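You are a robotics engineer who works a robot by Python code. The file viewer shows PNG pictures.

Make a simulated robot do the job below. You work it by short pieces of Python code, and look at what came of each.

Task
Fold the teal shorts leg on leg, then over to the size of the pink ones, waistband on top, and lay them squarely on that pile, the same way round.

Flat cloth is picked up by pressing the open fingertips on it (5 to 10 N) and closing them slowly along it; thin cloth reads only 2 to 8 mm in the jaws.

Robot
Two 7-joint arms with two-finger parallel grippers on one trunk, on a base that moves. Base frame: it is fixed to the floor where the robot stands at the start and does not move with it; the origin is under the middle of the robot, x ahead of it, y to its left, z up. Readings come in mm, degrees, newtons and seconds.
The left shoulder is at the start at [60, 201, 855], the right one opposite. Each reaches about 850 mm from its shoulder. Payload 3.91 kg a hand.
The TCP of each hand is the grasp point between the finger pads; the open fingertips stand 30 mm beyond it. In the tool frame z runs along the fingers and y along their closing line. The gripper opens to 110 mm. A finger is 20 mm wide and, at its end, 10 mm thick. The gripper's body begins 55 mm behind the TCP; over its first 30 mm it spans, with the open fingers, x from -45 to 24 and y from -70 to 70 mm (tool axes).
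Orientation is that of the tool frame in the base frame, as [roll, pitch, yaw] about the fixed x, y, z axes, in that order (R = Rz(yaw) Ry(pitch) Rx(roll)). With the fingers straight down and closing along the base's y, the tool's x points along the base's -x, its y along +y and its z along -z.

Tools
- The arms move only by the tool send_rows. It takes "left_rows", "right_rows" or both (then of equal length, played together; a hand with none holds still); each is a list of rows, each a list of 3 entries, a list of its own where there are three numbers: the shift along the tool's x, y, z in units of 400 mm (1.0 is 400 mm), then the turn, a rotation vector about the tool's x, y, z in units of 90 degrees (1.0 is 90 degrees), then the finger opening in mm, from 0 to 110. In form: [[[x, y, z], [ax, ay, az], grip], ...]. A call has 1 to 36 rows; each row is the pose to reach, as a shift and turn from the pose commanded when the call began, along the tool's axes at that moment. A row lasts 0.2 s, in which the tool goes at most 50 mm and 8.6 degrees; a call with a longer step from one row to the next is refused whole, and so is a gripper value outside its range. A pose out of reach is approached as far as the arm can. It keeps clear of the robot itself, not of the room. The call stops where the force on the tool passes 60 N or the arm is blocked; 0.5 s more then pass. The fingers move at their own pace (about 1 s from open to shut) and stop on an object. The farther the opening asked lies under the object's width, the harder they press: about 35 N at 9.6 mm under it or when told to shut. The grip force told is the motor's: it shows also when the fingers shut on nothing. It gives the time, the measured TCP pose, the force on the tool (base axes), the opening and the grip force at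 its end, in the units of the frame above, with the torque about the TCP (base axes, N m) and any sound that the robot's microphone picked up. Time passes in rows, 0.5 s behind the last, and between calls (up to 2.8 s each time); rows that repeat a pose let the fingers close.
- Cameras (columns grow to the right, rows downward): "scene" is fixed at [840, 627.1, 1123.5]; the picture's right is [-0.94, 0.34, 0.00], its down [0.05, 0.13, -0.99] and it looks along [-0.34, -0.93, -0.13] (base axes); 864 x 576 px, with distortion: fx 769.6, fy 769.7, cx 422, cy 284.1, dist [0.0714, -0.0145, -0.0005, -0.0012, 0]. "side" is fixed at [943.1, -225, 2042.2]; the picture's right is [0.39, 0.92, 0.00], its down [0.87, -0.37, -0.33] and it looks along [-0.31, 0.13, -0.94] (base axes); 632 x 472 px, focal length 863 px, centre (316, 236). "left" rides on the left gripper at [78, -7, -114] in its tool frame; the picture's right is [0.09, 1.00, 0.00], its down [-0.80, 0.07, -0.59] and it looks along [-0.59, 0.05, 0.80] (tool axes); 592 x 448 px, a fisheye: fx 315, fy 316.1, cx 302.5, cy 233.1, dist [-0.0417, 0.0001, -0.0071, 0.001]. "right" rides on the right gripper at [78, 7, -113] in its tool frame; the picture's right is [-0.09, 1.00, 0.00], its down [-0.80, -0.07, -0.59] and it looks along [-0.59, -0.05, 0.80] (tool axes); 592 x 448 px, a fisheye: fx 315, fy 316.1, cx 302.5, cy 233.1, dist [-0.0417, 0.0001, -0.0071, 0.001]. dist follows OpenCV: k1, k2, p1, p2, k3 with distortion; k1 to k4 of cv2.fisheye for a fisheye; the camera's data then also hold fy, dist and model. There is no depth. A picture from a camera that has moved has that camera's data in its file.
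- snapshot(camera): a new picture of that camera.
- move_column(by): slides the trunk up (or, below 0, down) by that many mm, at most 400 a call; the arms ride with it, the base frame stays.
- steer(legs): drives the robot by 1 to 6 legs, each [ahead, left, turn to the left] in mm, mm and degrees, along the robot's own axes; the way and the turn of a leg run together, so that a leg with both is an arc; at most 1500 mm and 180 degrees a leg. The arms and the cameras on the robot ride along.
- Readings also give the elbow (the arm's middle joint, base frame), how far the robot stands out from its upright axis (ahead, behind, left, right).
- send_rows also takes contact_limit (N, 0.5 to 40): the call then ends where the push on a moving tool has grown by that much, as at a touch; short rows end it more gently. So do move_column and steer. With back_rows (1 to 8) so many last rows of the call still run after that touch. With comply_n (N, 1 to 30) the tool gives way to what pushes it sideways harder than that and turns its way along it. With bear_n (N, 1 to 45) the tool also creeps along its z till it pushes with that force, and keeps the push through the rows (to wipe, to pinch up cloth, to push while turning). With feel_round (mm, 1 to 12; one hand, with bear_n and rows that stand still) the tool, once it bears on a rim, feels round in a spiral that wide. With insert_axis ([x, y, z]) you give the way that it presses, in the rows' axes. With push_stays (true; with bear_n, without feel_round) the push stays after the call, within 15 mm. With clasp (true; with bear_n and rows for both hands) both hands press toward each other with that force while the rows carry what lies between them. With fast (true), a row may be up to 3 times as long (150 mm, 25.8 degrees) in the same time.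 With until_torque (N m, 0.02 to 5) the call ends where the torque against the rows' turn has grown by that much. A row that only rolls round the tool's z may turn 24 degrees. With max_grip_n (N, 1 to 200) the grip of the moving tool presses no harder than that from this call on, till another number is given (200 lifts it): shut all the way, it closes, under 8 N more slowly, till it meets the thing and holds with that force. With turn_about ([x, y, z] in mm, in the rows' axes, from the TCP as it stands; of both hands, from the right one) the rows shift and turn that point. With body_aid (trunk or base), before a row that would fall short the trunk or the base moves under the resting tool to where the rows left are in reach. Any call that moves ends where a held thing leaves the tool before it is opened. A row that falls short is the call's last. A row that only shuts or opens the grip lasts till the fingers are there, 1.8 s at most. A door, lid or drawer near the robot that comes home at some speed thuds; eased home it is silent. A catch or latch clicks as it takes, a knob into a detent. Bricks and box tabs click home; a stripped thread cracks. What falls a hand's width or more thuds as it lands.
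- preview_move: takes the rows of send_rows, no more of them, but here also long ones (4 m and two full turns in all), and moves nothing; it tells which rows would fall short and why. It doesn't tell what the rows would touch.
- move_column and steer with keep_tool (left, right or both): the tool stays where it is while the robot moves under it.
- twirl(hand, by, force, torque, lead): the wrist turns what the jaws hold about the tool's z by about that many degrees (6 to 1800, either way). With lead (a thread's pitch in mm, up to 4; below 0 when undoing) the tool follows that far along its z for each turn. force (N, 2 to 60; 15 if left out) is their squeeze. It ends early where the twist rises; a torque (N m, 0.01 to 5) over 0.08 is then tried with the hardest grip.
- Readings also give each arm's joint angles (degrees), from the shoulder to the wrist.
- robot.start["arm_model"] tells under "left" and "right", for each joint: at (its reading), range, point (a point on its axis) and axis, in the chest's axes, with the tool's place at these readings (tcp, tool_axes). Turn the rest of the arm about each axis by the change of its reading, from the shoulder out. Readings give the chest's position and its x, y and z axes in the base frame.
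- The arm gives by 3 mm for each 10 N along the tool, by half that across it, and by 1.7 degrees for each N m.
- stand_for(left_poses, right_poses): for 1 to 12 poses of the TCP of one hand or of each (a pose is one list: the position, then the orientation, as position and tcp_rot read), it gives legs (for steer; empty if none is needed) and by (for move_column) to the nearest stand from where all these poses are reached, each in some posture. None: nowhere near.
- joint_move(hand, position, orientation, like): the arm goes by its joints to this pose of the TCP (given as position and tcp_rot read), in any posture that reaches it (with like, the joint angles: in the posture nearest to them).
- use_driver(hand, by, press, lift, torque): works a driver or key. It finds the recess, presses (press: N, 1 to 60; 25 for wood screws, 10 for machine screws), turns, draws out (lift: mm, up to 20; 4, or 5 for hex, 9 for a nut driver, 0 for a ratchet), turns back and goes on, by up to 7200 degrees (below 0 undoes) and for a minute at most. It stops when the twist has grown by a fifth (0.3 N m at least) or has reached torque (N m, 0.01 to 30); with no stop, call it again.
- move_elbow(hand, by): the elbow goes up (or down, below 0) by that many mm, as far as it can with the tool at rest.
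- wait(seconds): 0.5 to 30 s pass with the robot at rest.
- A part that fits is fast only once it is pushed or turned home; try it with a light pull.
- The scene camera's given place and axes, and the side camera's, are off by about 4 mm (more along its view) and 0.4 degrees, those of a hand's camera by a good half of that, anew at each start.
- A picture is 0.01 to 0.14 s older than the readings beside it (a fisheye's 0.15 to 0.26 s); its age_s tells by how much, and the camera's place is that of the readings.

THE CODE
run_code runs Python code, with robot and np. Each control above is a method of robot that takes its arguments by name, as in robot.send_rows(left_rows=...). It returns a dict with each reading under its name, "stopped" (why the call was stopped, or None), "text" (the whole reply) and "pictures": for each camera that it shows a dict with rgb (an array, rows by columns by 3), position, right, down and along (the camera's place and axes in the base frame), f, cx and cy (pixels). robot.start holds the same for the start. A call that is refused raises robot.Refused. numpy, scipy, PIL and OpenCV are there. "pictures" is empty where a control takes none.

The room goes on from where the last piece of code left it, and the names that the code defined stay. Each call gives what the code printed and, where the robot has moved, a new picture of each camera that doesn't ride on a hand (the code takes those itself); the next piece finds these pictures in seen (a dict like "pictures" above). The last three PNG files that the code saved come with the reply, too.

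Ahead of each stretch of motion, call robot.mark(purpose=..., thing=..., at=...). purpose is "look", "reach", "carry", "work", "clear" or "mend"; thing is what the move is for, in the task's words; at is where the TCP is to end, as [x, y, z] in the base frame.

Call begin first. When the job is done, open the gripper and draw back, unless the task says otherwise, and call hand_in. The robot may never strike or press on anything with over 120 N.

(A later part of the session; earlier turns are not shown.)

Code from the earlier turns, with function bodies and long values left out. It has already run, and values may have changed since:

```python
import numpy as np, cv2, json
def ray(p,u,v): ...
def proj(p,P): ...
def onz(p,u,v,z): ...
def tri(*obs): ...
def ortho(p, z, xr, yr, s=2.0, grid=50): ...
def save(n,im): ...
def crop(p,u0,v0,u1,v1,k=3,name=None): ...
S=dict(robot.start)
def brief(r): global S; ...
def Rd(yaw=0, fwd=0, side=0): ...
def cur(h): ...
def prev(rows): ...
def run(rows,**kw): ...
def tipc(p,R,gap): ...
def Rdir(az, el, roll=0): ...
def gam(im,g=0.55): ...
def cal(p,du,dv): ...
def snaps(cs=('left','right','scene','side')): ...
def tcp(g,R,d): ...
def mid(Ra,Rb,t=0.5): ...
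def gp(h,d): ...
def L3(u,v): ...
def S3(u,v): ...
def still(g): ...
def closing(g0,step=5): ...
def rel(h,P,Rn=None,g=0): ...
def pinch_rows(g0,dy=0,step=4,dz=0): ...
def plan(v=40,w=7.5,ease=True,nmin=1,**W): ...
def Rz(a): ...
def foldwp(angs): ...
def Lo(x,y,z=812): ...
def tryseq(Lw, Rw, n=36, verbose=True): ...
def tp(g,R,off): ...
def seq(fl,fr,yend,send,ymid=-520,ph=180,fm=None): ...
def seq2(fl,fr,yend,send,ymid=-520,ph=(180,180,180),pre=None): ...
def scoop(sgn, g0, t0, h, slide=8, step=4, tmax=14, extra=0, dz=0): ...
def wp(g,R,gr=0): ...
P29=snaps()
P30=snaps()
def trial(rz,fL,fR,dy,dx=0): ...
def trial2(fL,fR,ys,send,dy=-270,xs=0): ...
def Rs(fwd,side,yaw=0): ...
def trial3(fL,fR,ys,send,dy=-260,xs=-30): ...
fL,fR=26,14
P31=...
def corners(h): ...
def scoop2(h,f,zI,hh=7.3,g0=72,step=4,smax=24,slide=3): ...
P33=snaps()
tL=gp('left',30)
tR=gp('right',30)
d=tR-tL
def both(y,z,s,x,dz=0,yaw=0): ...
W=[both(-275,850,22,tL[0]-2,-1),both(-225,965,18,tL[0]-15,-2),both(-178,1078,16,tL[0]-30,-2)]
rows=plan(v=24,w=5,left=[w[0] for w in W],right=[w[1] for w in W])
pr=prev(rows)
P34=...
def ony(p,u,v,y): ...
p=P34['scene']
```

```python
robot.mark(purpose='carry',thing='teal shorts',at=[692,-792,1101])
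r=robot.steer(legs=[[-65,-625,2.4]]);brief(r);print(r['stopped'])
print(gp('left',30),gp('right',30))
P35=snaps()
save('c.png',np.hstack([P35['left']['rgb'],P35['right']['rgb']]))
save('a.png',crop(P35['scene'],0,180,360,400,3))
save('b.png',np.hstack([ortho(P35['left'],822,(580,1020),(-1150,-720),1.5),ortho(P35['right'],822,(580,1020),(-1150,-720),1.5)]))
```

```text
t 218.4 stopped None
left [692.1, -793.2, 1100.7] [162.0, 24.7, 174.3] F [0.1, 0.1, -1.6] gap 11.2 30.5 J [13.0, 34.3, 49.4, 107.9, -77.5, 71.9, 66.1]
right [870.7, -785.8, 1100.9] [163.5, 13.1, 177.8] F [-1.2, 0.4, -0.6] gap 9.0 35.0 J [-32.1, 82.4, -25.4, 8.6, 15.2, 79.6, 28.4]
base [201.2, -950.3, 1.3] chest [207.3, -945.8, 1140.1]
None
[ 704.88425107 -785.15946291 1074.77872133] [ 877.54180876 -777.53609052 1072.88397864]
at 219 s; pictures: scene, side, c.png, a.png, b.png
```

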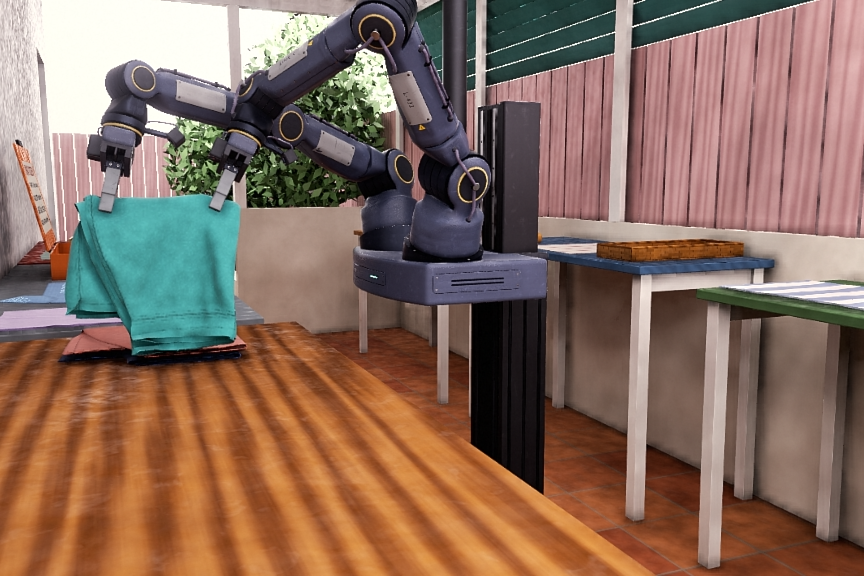

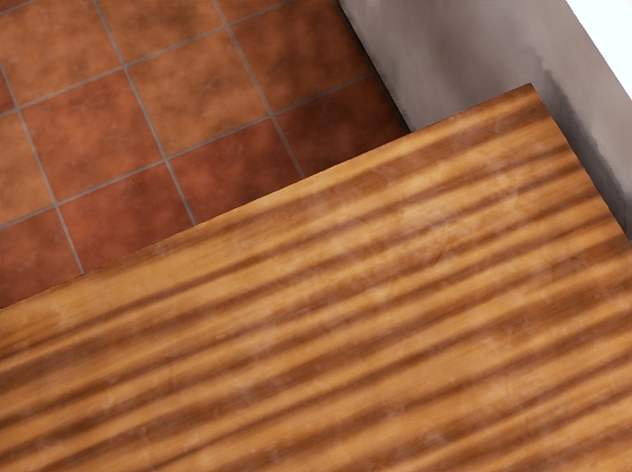

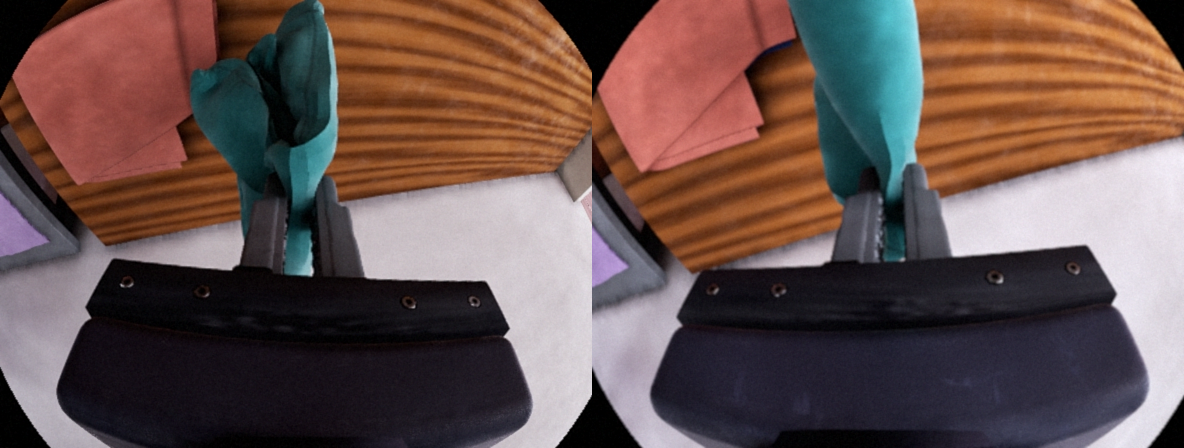

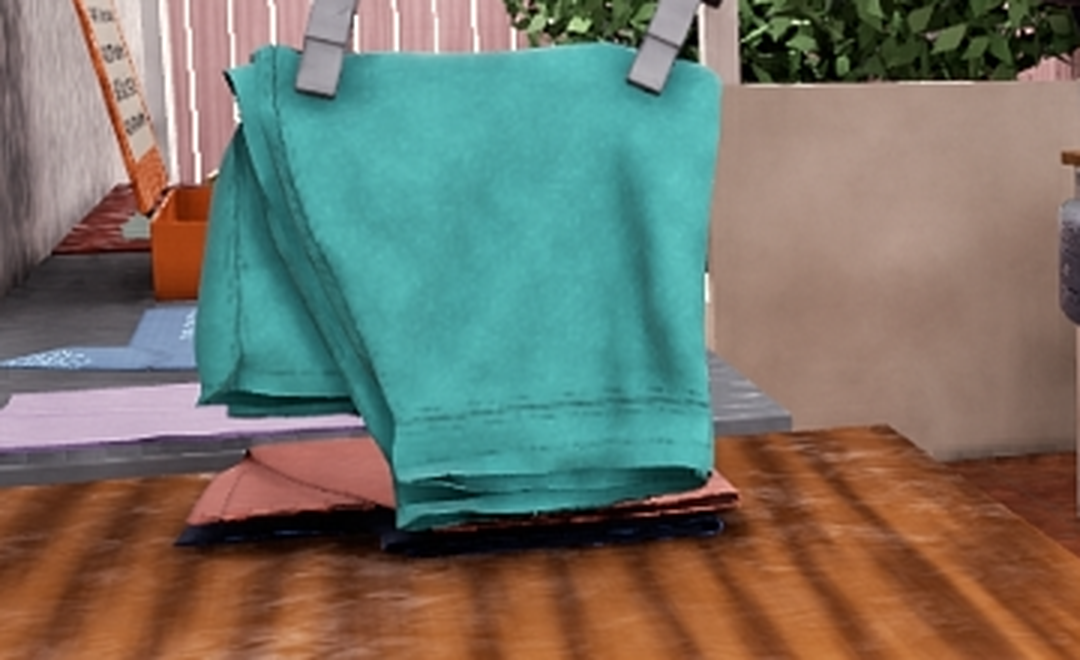

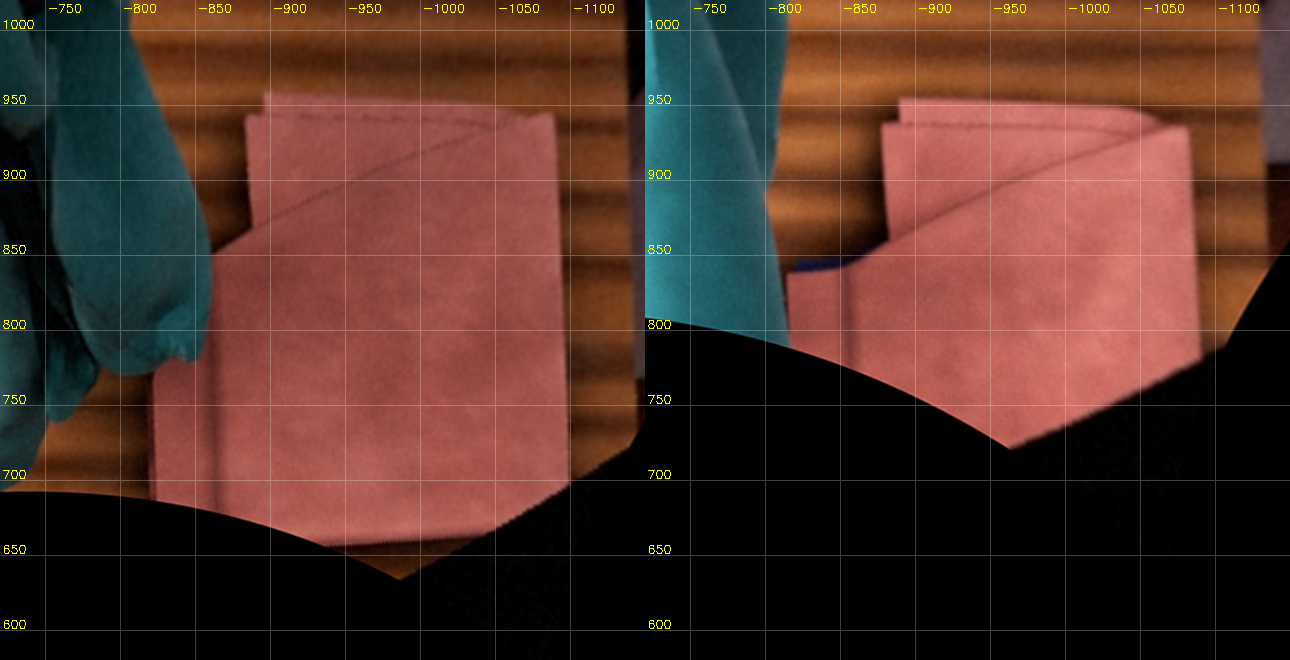

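```python
print('fold far',tri((P35['left'],79,184),(P35['right'],49,172)), tri((P35['left'],79,184),(P35['right'],49,172),(P31['scene'],83.3,330)))
print('hem top',tri((P35['left'],187.5,160),(P35['right'],171,124)))
print('waist far',tri((P35['right'],204,38),(P31['scene'],136,353.3)))
p=P35['scene']
for n,(u,v),y in [('Ltip',(645,88),-776),('Rtip',(316,95),-768),('top near',(718,75),-792),('top far',(255,48),-790),('top far2',(225,72),-790),('bot near',(710,475),-775),('bot far upper',(397,478),-765),('bot far lower',(397,528),-775),('hem',(200,403),-790),('hem2',(230,415),-800),('edge mid',(708,290),-775)]:
    print(n,ony(p,u/3,180+v/3,y))
```

```text
fold far (array([  931.2, -1074.8,   832.4]), [1.5, 1.5]) (array([  937.8, -1081. ,   823.7]), [2.6, 2.8, 1.1])
hem top (array([ 935. , -879.2,  830.1]), [2.1, 2.1])
waist far (array([ 840.2, -814.3,  822. ]), [1.1, 1.1])
Ltip [ 701.4 -776.  1077.1]
Rtip [ 877.2 -768.  1074.7]
top near [ 657.4 -792.  1084. ]
top far [ 907.1 -790.  1100. ]
top far2 [ 922.8 -790.  1086.9]
bot near [ 671.7 -775.   844.5]
bot far upper [ 846.  -765.   857.3]
bot far lower [ 847.3 -775.   826.2]
hem [ 945.6 -790.   902.6]
hem2 [ 931.6 -800.   893.3]
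edge mid [ 669.5 -775.   956.9]
at 219 s; pictures: none, as the robot has not moved
```

```python
YAW=2.8
def lx(y): return 714+(-y-1063)*0.052
def bw(y,z,s): return both(y,z,s,lx(y),-1,YAW)
W1=[bw(-812,1076,18),bw(-840,1048,21),bw(-876,1003,25),bw(-905,982,28)]
W2=[bw(-975,922,36),bw(-1035,868,43),bw(-1062,845,46)]
k,t=tryseq([(w[0][0],w[0][1]) for w in W1+W2],[(w[1][0],w[1][1]) for w in W1+W2],35);print(t)
rows=plan(v=16,w=4,left=[w[0] for w in W1],right=[w[1] for w in W1])
pr=prev(rows)
if 'every row' in pr['text'] and 'every row' in t:
    robot.mark(purpose='carry',thing='teal shorts',at=[702,-1082,864])
    run(rows)
    P36=snaps(('left','right','scene'))
    save('c.png',np.hstack([P36['left']['rgb'],P36['right']['rgb']]))
    save('a.png',crop(P36['scene'],30,200,300,380,4))
```

```text
every row is in reach
13 rows: every row is in reach
t 223.0 stopped None
left [692.9, -918.8, 1006.1] [149.5, 22.7, 169.9] F [0.2, 0.2, -0.8] gap 11.2 29.7 J [-12.7, 60.6, 36.8, 95.8, -87.0, 85.6, 83.0]
right [871.4, -909.4, 1006.7] [151.4, 12.4, 175.9] F [-1.0, 0.4, -0.1] gap 8.6 34.4 J [-20.1, 64.3, -14.1, 56.1, 23.1, 47.0, 1.3]
base [201.1, -950.3, 1.3] chest [207.2, -946.4, 1140.3]
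["left joints allow a turn about the tool's z of: [250.0, -90.0]", "right joints allow a turn about the tool's z of: [180.0, -200.0]"]
at 223 s; pictures: scene, side, c.png, a.png
```

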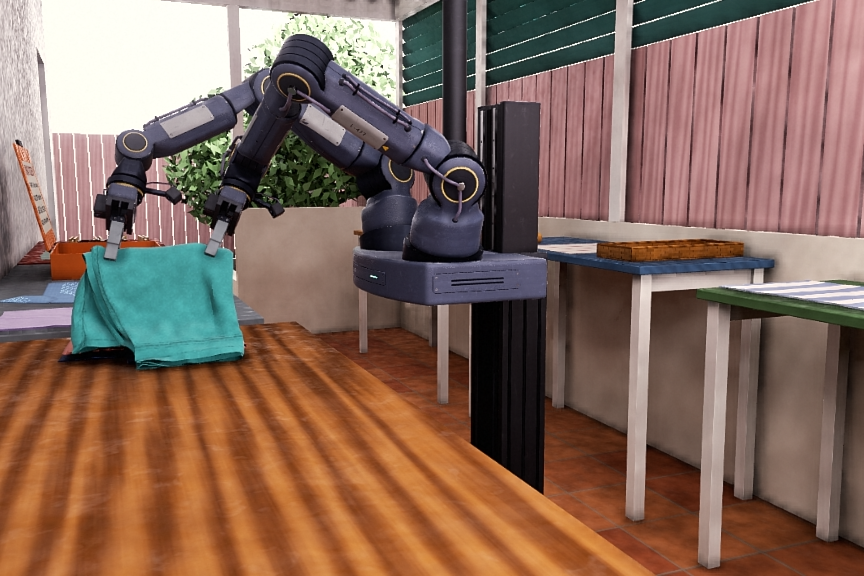

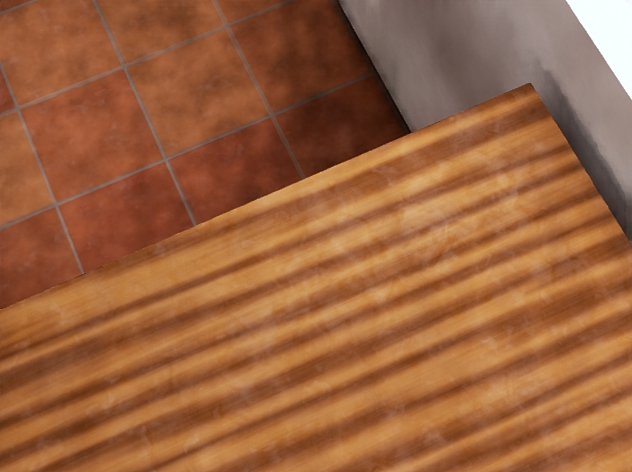

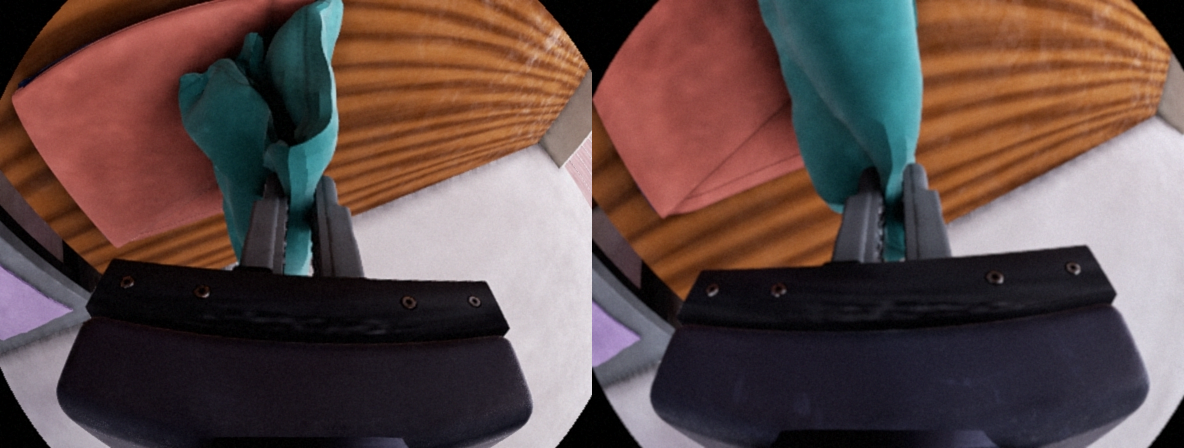

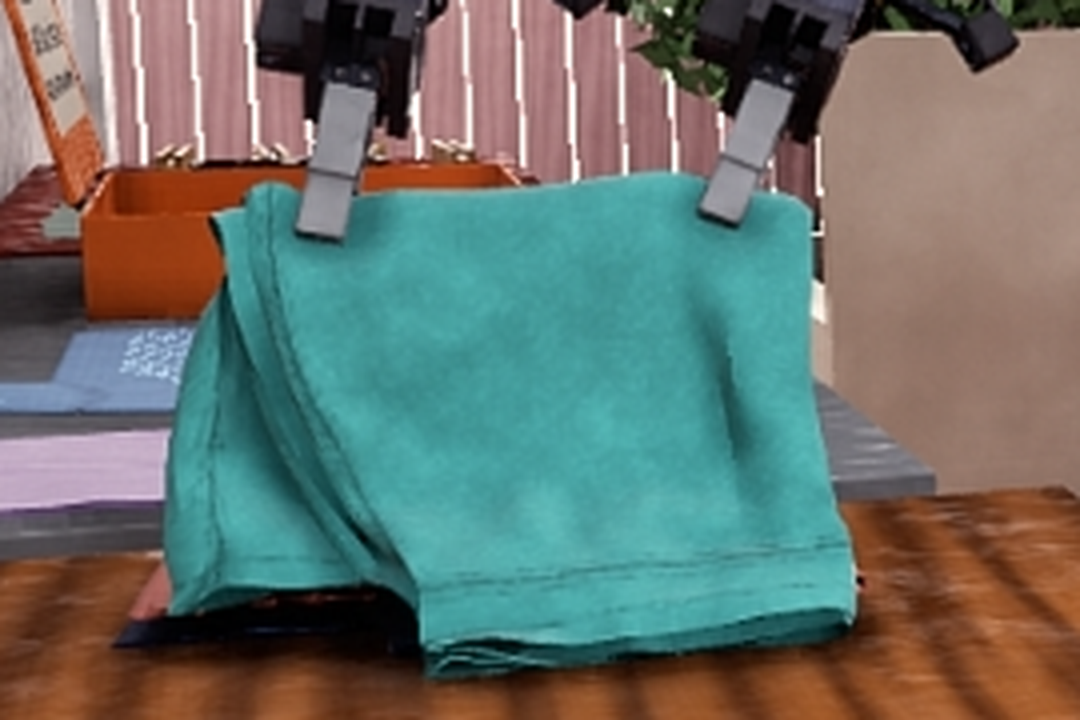

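```python
save('a.png',crop(P36['left'],130,0,380,280,4))
save('b.png',np.hstack([ortho(P36['left'],826,(580,1020),(-1150,-720),1.5),ortho(P36['right'],826,(580,1020),(-1150,-720),1.5)]))
print(P36['left']['position'],P36['right']['position'])
```

```text
[ 575.9 -962.9 1063.5] [ 769.8 -951.  1091.2]
at 223 s; pictures: a.png, b.png
```

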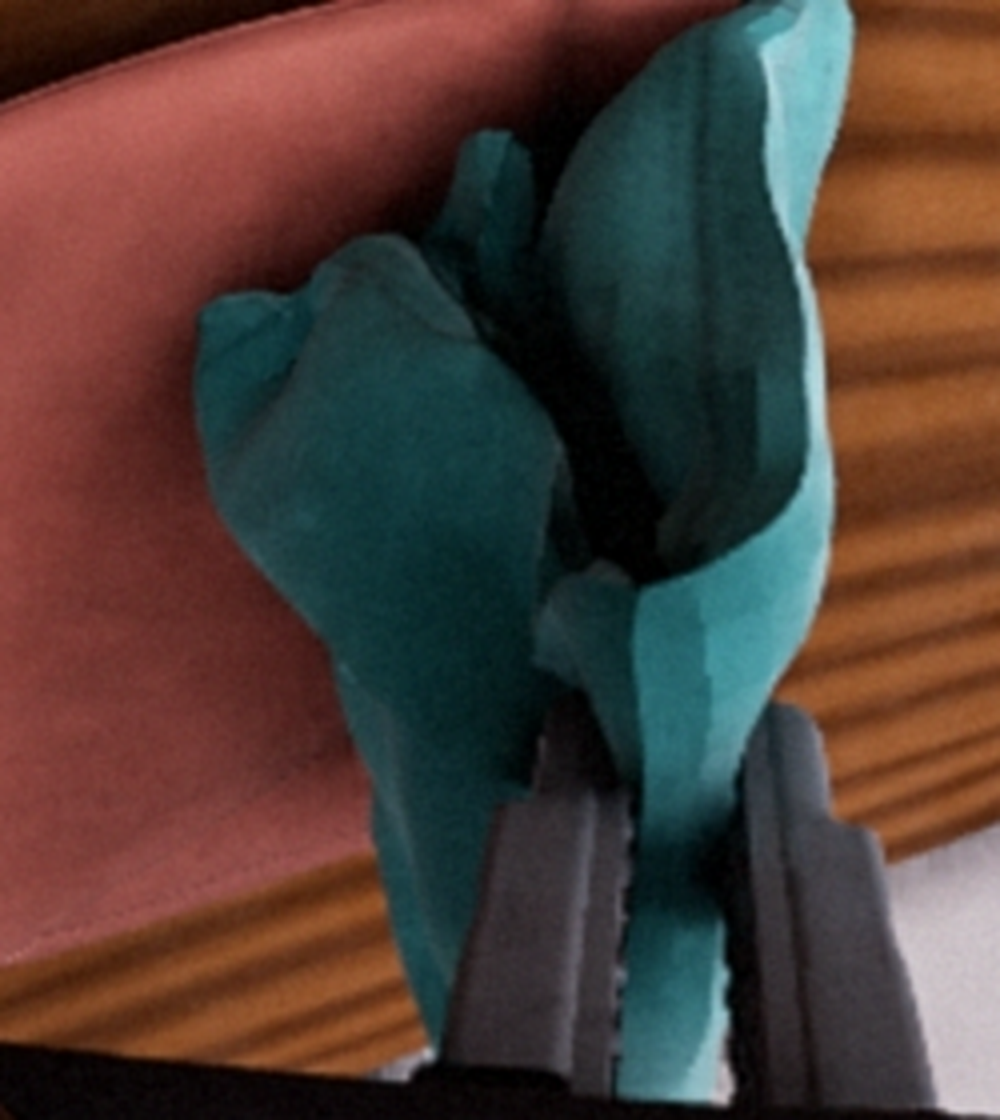

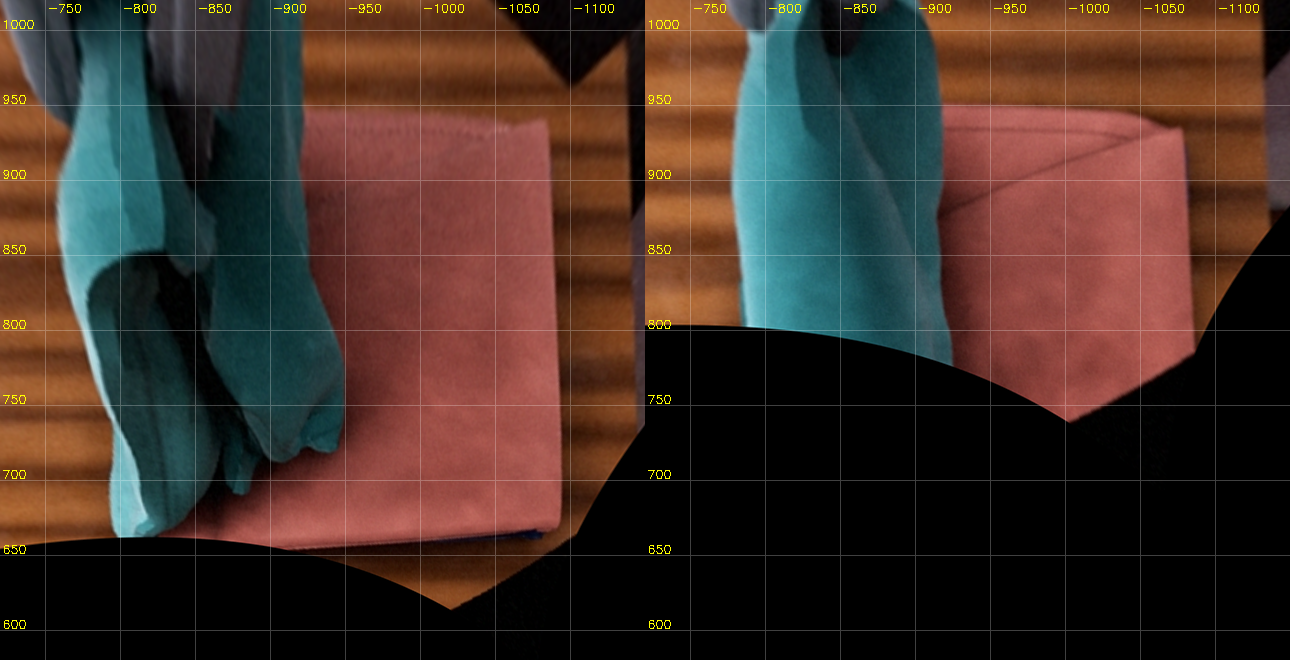

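```python
W2=[bw(-975,938,35),bw(-1033,882,42),bw(-1061,846,46)]
rows=plan(v=15,w=4,left=[w[0] for w in W2],right=[w[1] for w in W2])
pr=prev(rows)
if 'every row' in pr['text']:
    run(rows)
    print(gp('left',30),gp('right',30))
    P37=snaps(('left','right','scene'))
    save('c.png',np.hstack([P37['left']['rgb'],P37['right']['rgb']]))
    save('a.png',crop(P37['scene'],30,240,300,390,4))
    save('b.png',np.hstack([ortho(P37['left'],835,(580,1020),(-1150,-720),1.5),ortho(P37['right'],835,(580,1020),(-1150,-720),1.5)]))
```

```text
17 rows: every row is in reach
t 227.0 stopped None
left [701.7, -1081.1, 864.7] [130.8, 18.0, 163.4] F [-0.5, 2.2, 2.6] gap 10.9 28.8 J [-39.3, 102.9, 27.3, 40.3, -88.9, 97.5, 68.9]
right [880.6, -1073.1, 865.1] [132.9, 9.5, 172.9] F [0.0, 0.9, 2.5] gap 8.6 35.4 J [14.0, 75.7, 3.4, 50.3, 32.5, 51.7, -31.6]
base [201.1, -950.3, 1.3] chest [207.0, -947.1, 1140.1]
["left joints allow a turn about the tool's z of: [240.0, -100.0]", "right joints allow a turn about the tool's z of: [210.0, -160.0]"]
[  713.99301982 -1061.0672058    846.0568023 ] [  886.6609965  -1051.70883235   844.95844425]
at 227 s; pictures: scene, side, c.png, a.png, b.png
```

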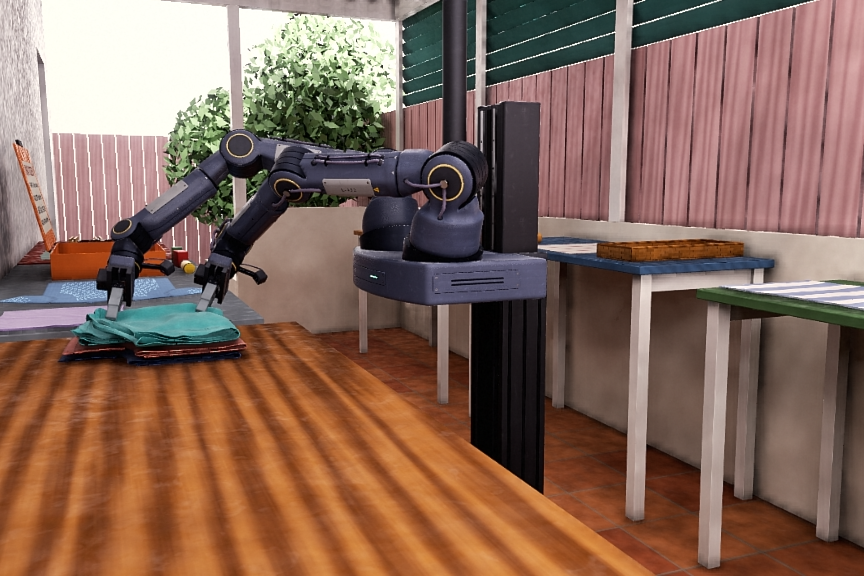

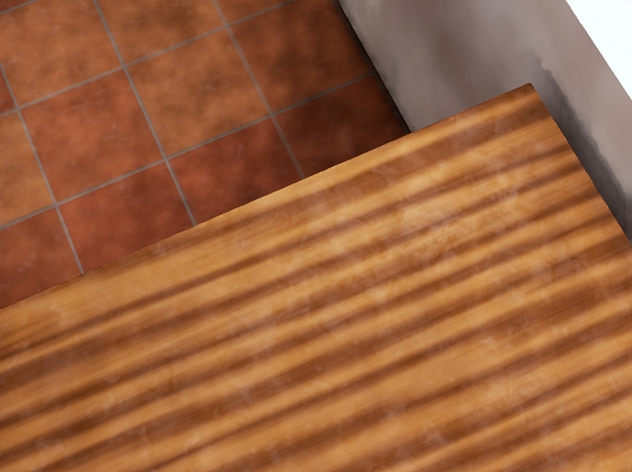

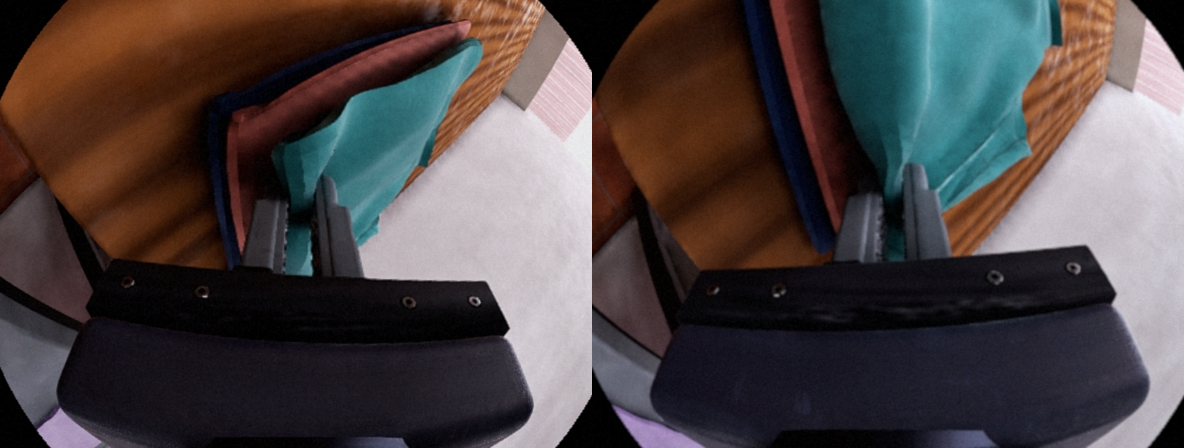

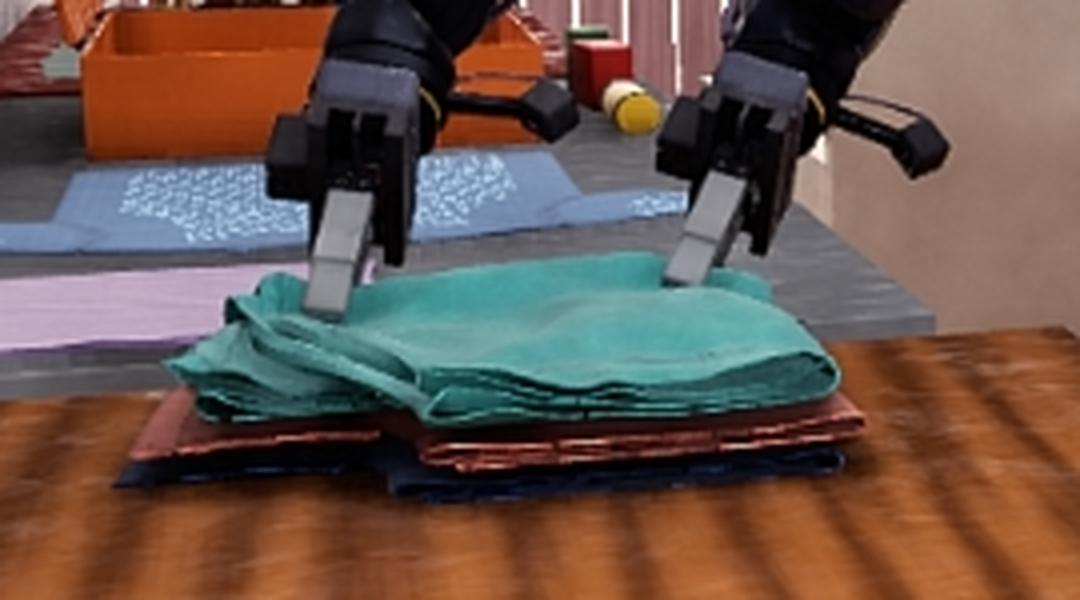

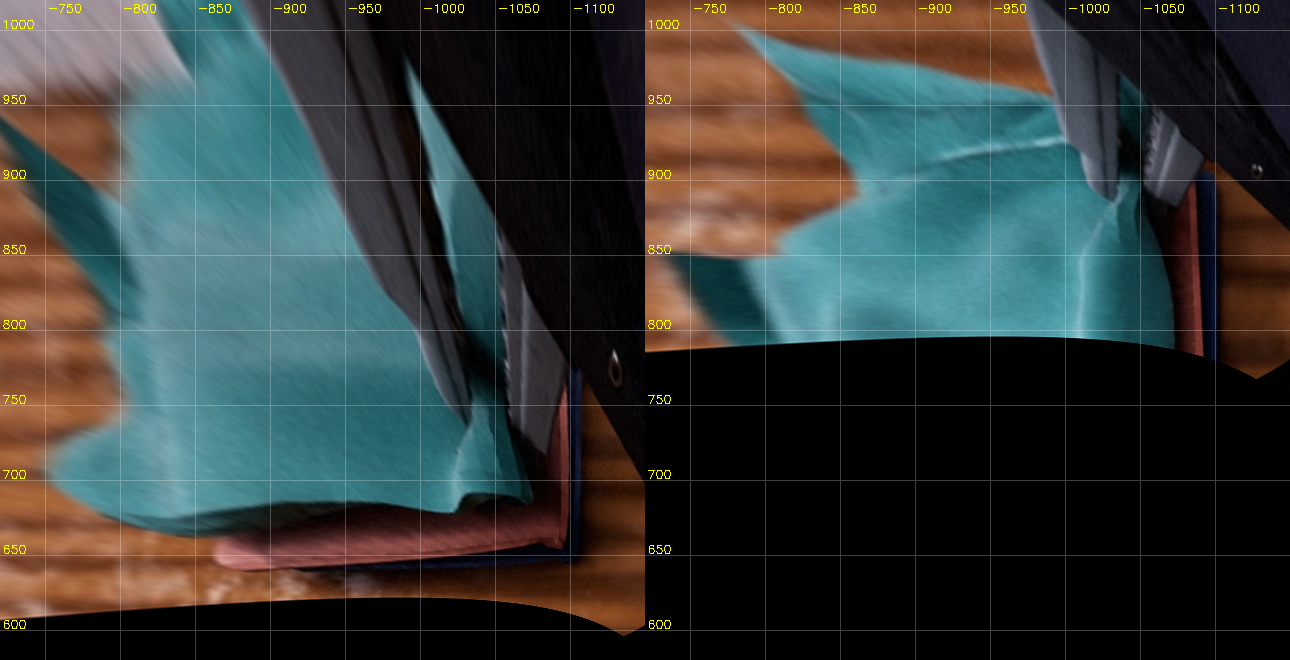

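```python
save('a.png',crop(P37['left'],190,0,500,280,4))
save('b.png',crop(P37['right'],140,0,490,280,4))
save('c.png',crop(P37['scene'],50,290,260,375,6))
print(P37['left']['position'],P37['right']['position'])
```

```text
[  585.5 -1141.2   906.6] [  780.9 -1140.1   934.3]
at 227 s; pictures: a.png, b.png, c.png
```

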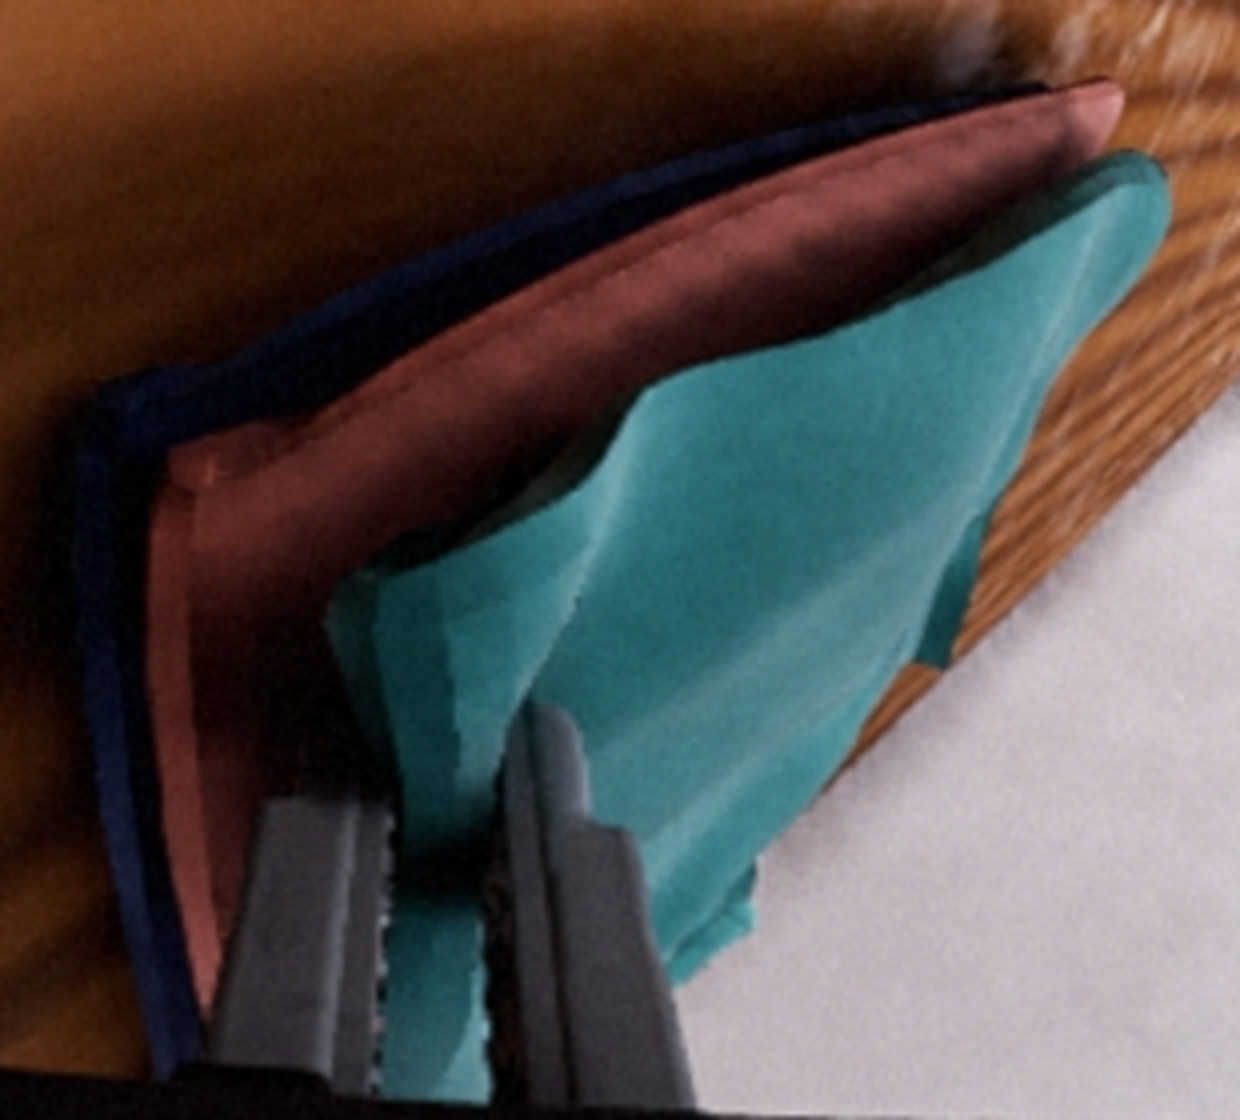

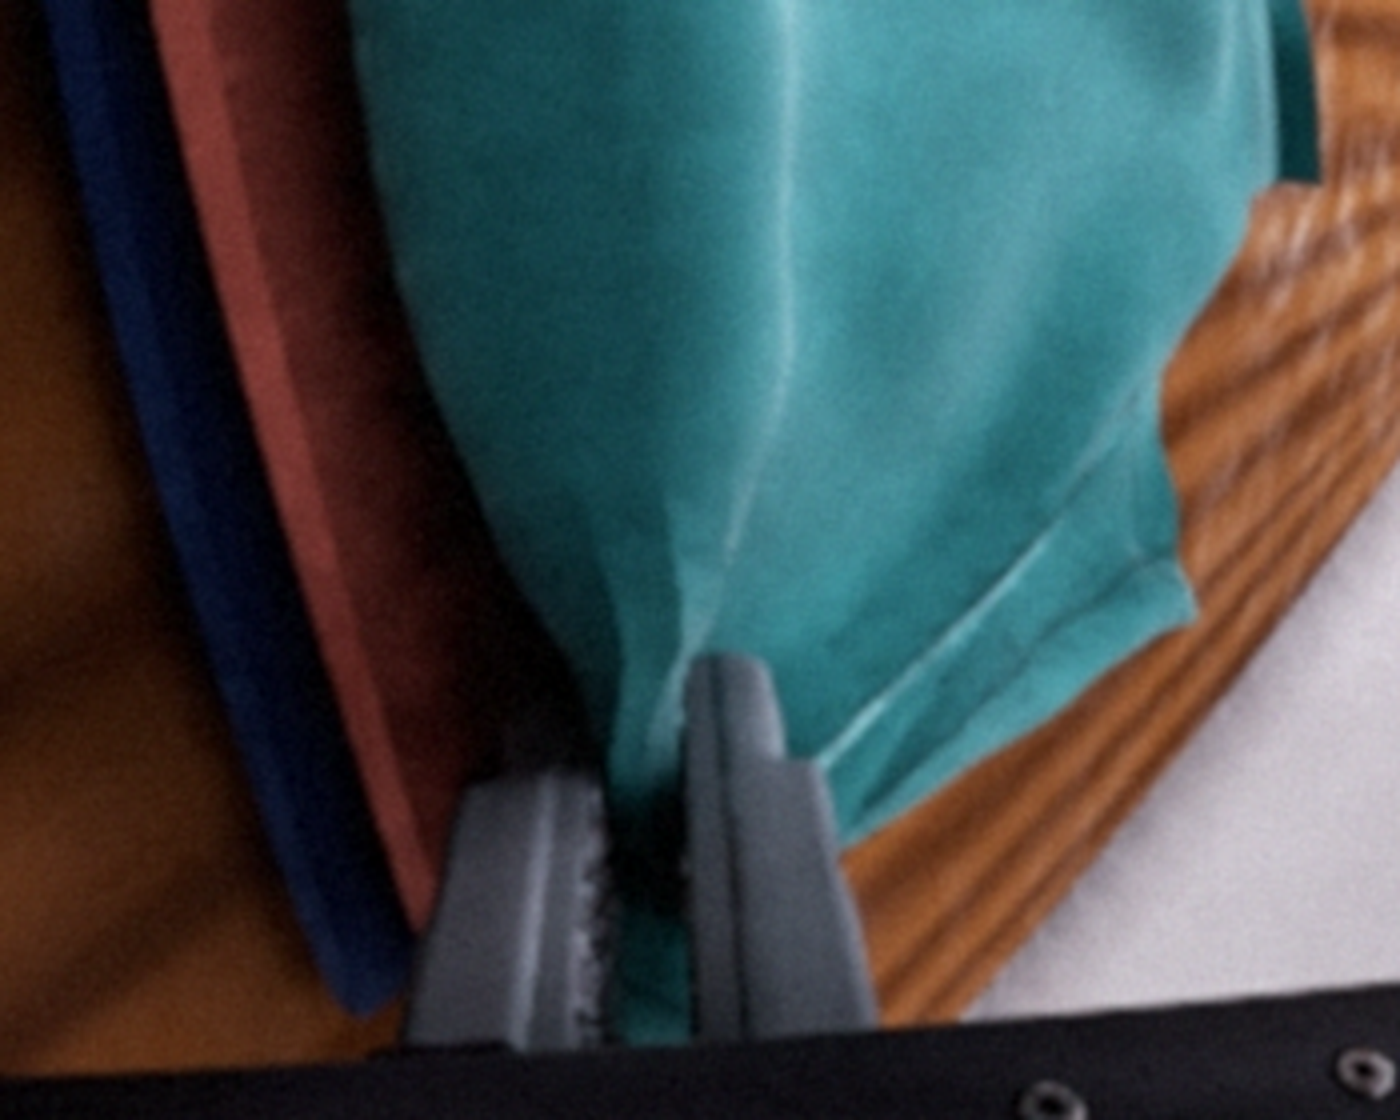

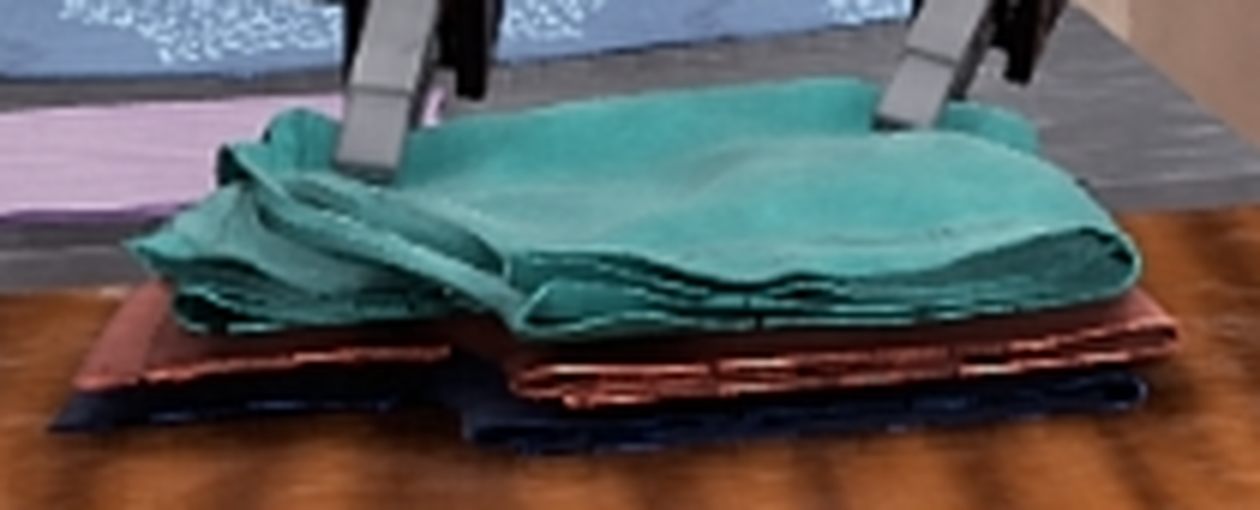

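```python
L=P37['left'];Rr=P37['right'];Sc=P37['scene']
l=lambda u,v:(L,190+u/4,v/4);r_=lambda u,v:(Rr,140+u/4,v/4);s=lambda u,v:(Sc,50+u/6,290+v/6)
print('pink waist near',tri(l(1118,88),s(1176,335)))
print('teal waist near',tri(l(1160,168),s(1138,262)))
print('teal waist far',tri(r_(1320,182),s(545,283)),tri(r_(1320,182),l(948,668)),tri(r_(1320,182),l(948,668),s(545,283)))
print('teal hem',tri(r_(1195,618),s(125,245)),tri(l(753,925),r_(1195,618),s(125,245)))
print('teal fold near',tri(l(335,590),s(1030,130)))
print('pink fold near',tri(l(170,470),(P36['left'],14,96)))
print('navy fold near',onz(*l(98,390),803))
print('navy fold far',onz(*r_(355,1015),806))
print('navy waist near',onz(*s(1145,392),806),'far',onz(*s(465,435),806),'hem',onz(*s(48,430),803))
```

```text
pink waist near (array([ 652. , -818.3,  820.8]), [2.2, 2.2])
teal waist near (array([ 661.3, -835.1,  842.1]), [2.7, 2.7])
teal waist far (array([ 835.6, -809.8,  853. ]), [3.7, 3.7]) (array([ 833.1, -845.2,  860.9]), [2.0, 2.0]) (array([ 835.4, -835.6,  855. ]), [5.4, 5.7, 8.8])
teal hem (array([ 946.8, -872.3,  859.7]), [0.1, 0.1]) (array([ 945.9, -882.3,  858.9]), [4.3, 5.4, 1.8])
teal fold near (array([  666.2, -1085.3,   846.1]), [2.4, 2.4])
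pink fold near (array([  668.7, -1088.2,   825.3]), [1.7, 1.7])
navy fold near [  671.25468368 -1082.79626177   803.        ]
navy fold far [  940.41416748 -1086.09570538   806.        ]
navy waist near [ 661.4588354  -804.82180855  806.        ] far [ 855.88493354 -817.89981333  806.        ] hem [ 970.82963152 -883.25101179  803.        ]
at 227 s; pictures: none, as the robot has not moved
```

```python
def low(h,f,y,z,s,g,x=None):
    # pose from the lower pad's tip edge
    R=Rs(f,s,YAW);return (np.array([x,y,z])-R@np.array([0,-g/2,30]),R,g)
ways={}
for h,f in(('left',fL),('right',fR)):
    p,R=cur(h);e=p+R@np.array([0,-S[h+'_finger_gap']/2,30]);print(e)
    ways[h]=[low(h,f,e[1]-1,e[2]+2,46,34,e[0]),low(h,f,e[1]-8,e[2]+3,44,50,e[0]),low(h,f,e[1]-42,e[2]+8,36,54,e[0]+2),low(h,f,e[1]-55,e[2]+45,26,60,e[0]),low(h,f,e[1]-10,e[2]+165,8,70,e[0]-10)]
rows=plan(v=20,w=4,**ways)
for k in rows:
    rows[k][0][2]=22.
print([round(x[2]) for x in rows['left_rows']],[np.round(np.array(x[0])*400,1).tolist() for x in rows['left_rows'][:5]])
pr=prev(rows)
```

```text
[  714.19739649 -1064.84414942   842.13310161]
[  886.81510525 -1054.67774597   841.85170924]
[22, 50, 52, 54, 57, 59, 61, 62, 64, 65, 67, 68, 69, 70, 70] [[-0.4, 9.5, -0.5], [-3.6, 17.2, -7.7], [-9.4, 8.2, -19.1], [-14.0, 2.7, -28.2], [-17.4, 9.3, -36.9]]
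15 rows: every row is in reach
at 227 s; pictures: scene, side
```

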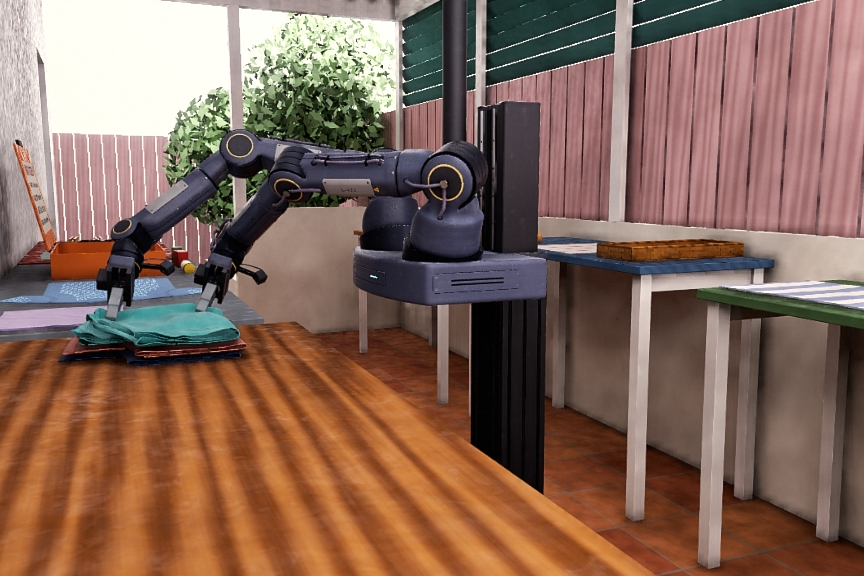

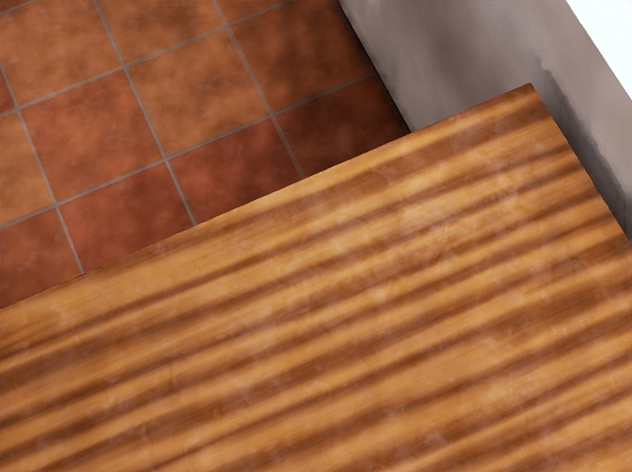

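```python
key=np.array([# dy,dz,s,g,dx
 [0,1.5,46,20,0],[0,2,46,29,0],[-1,2,46,38,0],[-3,2.5,45.5,46,0],[-9,3,44,50,0],[-19,4,42,52,.5],[-31,6,39,53,1],[-43,10,35.5,54,2],[-52,21,31.5,56,2],[-56,42,27.5,59,1],
 [-52,70,23,62,-1],[-42,100,18.5,65,-4],[-29,128,14,68,-7],[-17,151,10.5,70,-9],[-11,162,8.5,70,-10],[-10,165,8,70,-10]])
rows={}
for h,f in(('left',fL),('right',fR)):
    p,R=cur(h);e=p+R@np.array([0,-S[h+'_finger_gap']/2,30])
    rows[h+'_rows']=[rel(h,*low(h,f,e[1]+dy,e[2]+dz,s,g,e[0]+dx)) for dy,dz,s,g,dx in key]
pr=prev(rows)
if 'every row' in pr['text']:
    robot.mark(purpose='clear',thing='teal shorts',at=[691,-1044,1038])
    run(rows)
    P38=snaps(('left','right','scene'))
    save('c.png',np.hstack([P38['left']['rgb'],P38['right']['rgb']]))
    save('a.png',crop(P38['scene'],50,280,260,375,6))
    save('b.png',np.hstack([ortho(P38['left'],840,(580,1020),(-1150,-720),1.5),ortho(P38['right'],840,(580,1020),(-1150,-720),1.5)]))
```

```text
16 rows: every row is in reach
t 231.1 stopped None
left [690.3, -1044.6, 1038.5] [170.8, 25.3, 178.7] F [-0.1, -0.1, -0.3] gap 68.2 0.0 J [-18.7, 64.7, 45.5, 84.3, -83.4, 79.9, 87.5]
right [867.7, -1033.9, 1040.4] [171.8, 13.9, -179.3] F [-0.5, 0.3, 0.1] gap 70.7 0.2 J [-23.0, 56.8, -26.9, 60.2, 10.6, 54.1, 1.7]
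base [201.1, -950.3, 1.3] chest [207.1, -946.7, 1140.1]
["left joints allow a turn about the tool's z of: [260.0, -80.0]", "right joints allow a turn about the tool's z of: [100.0, -200.0]"]
at 231 s; pictures: scene, side, c.png, a.png, b.png
```

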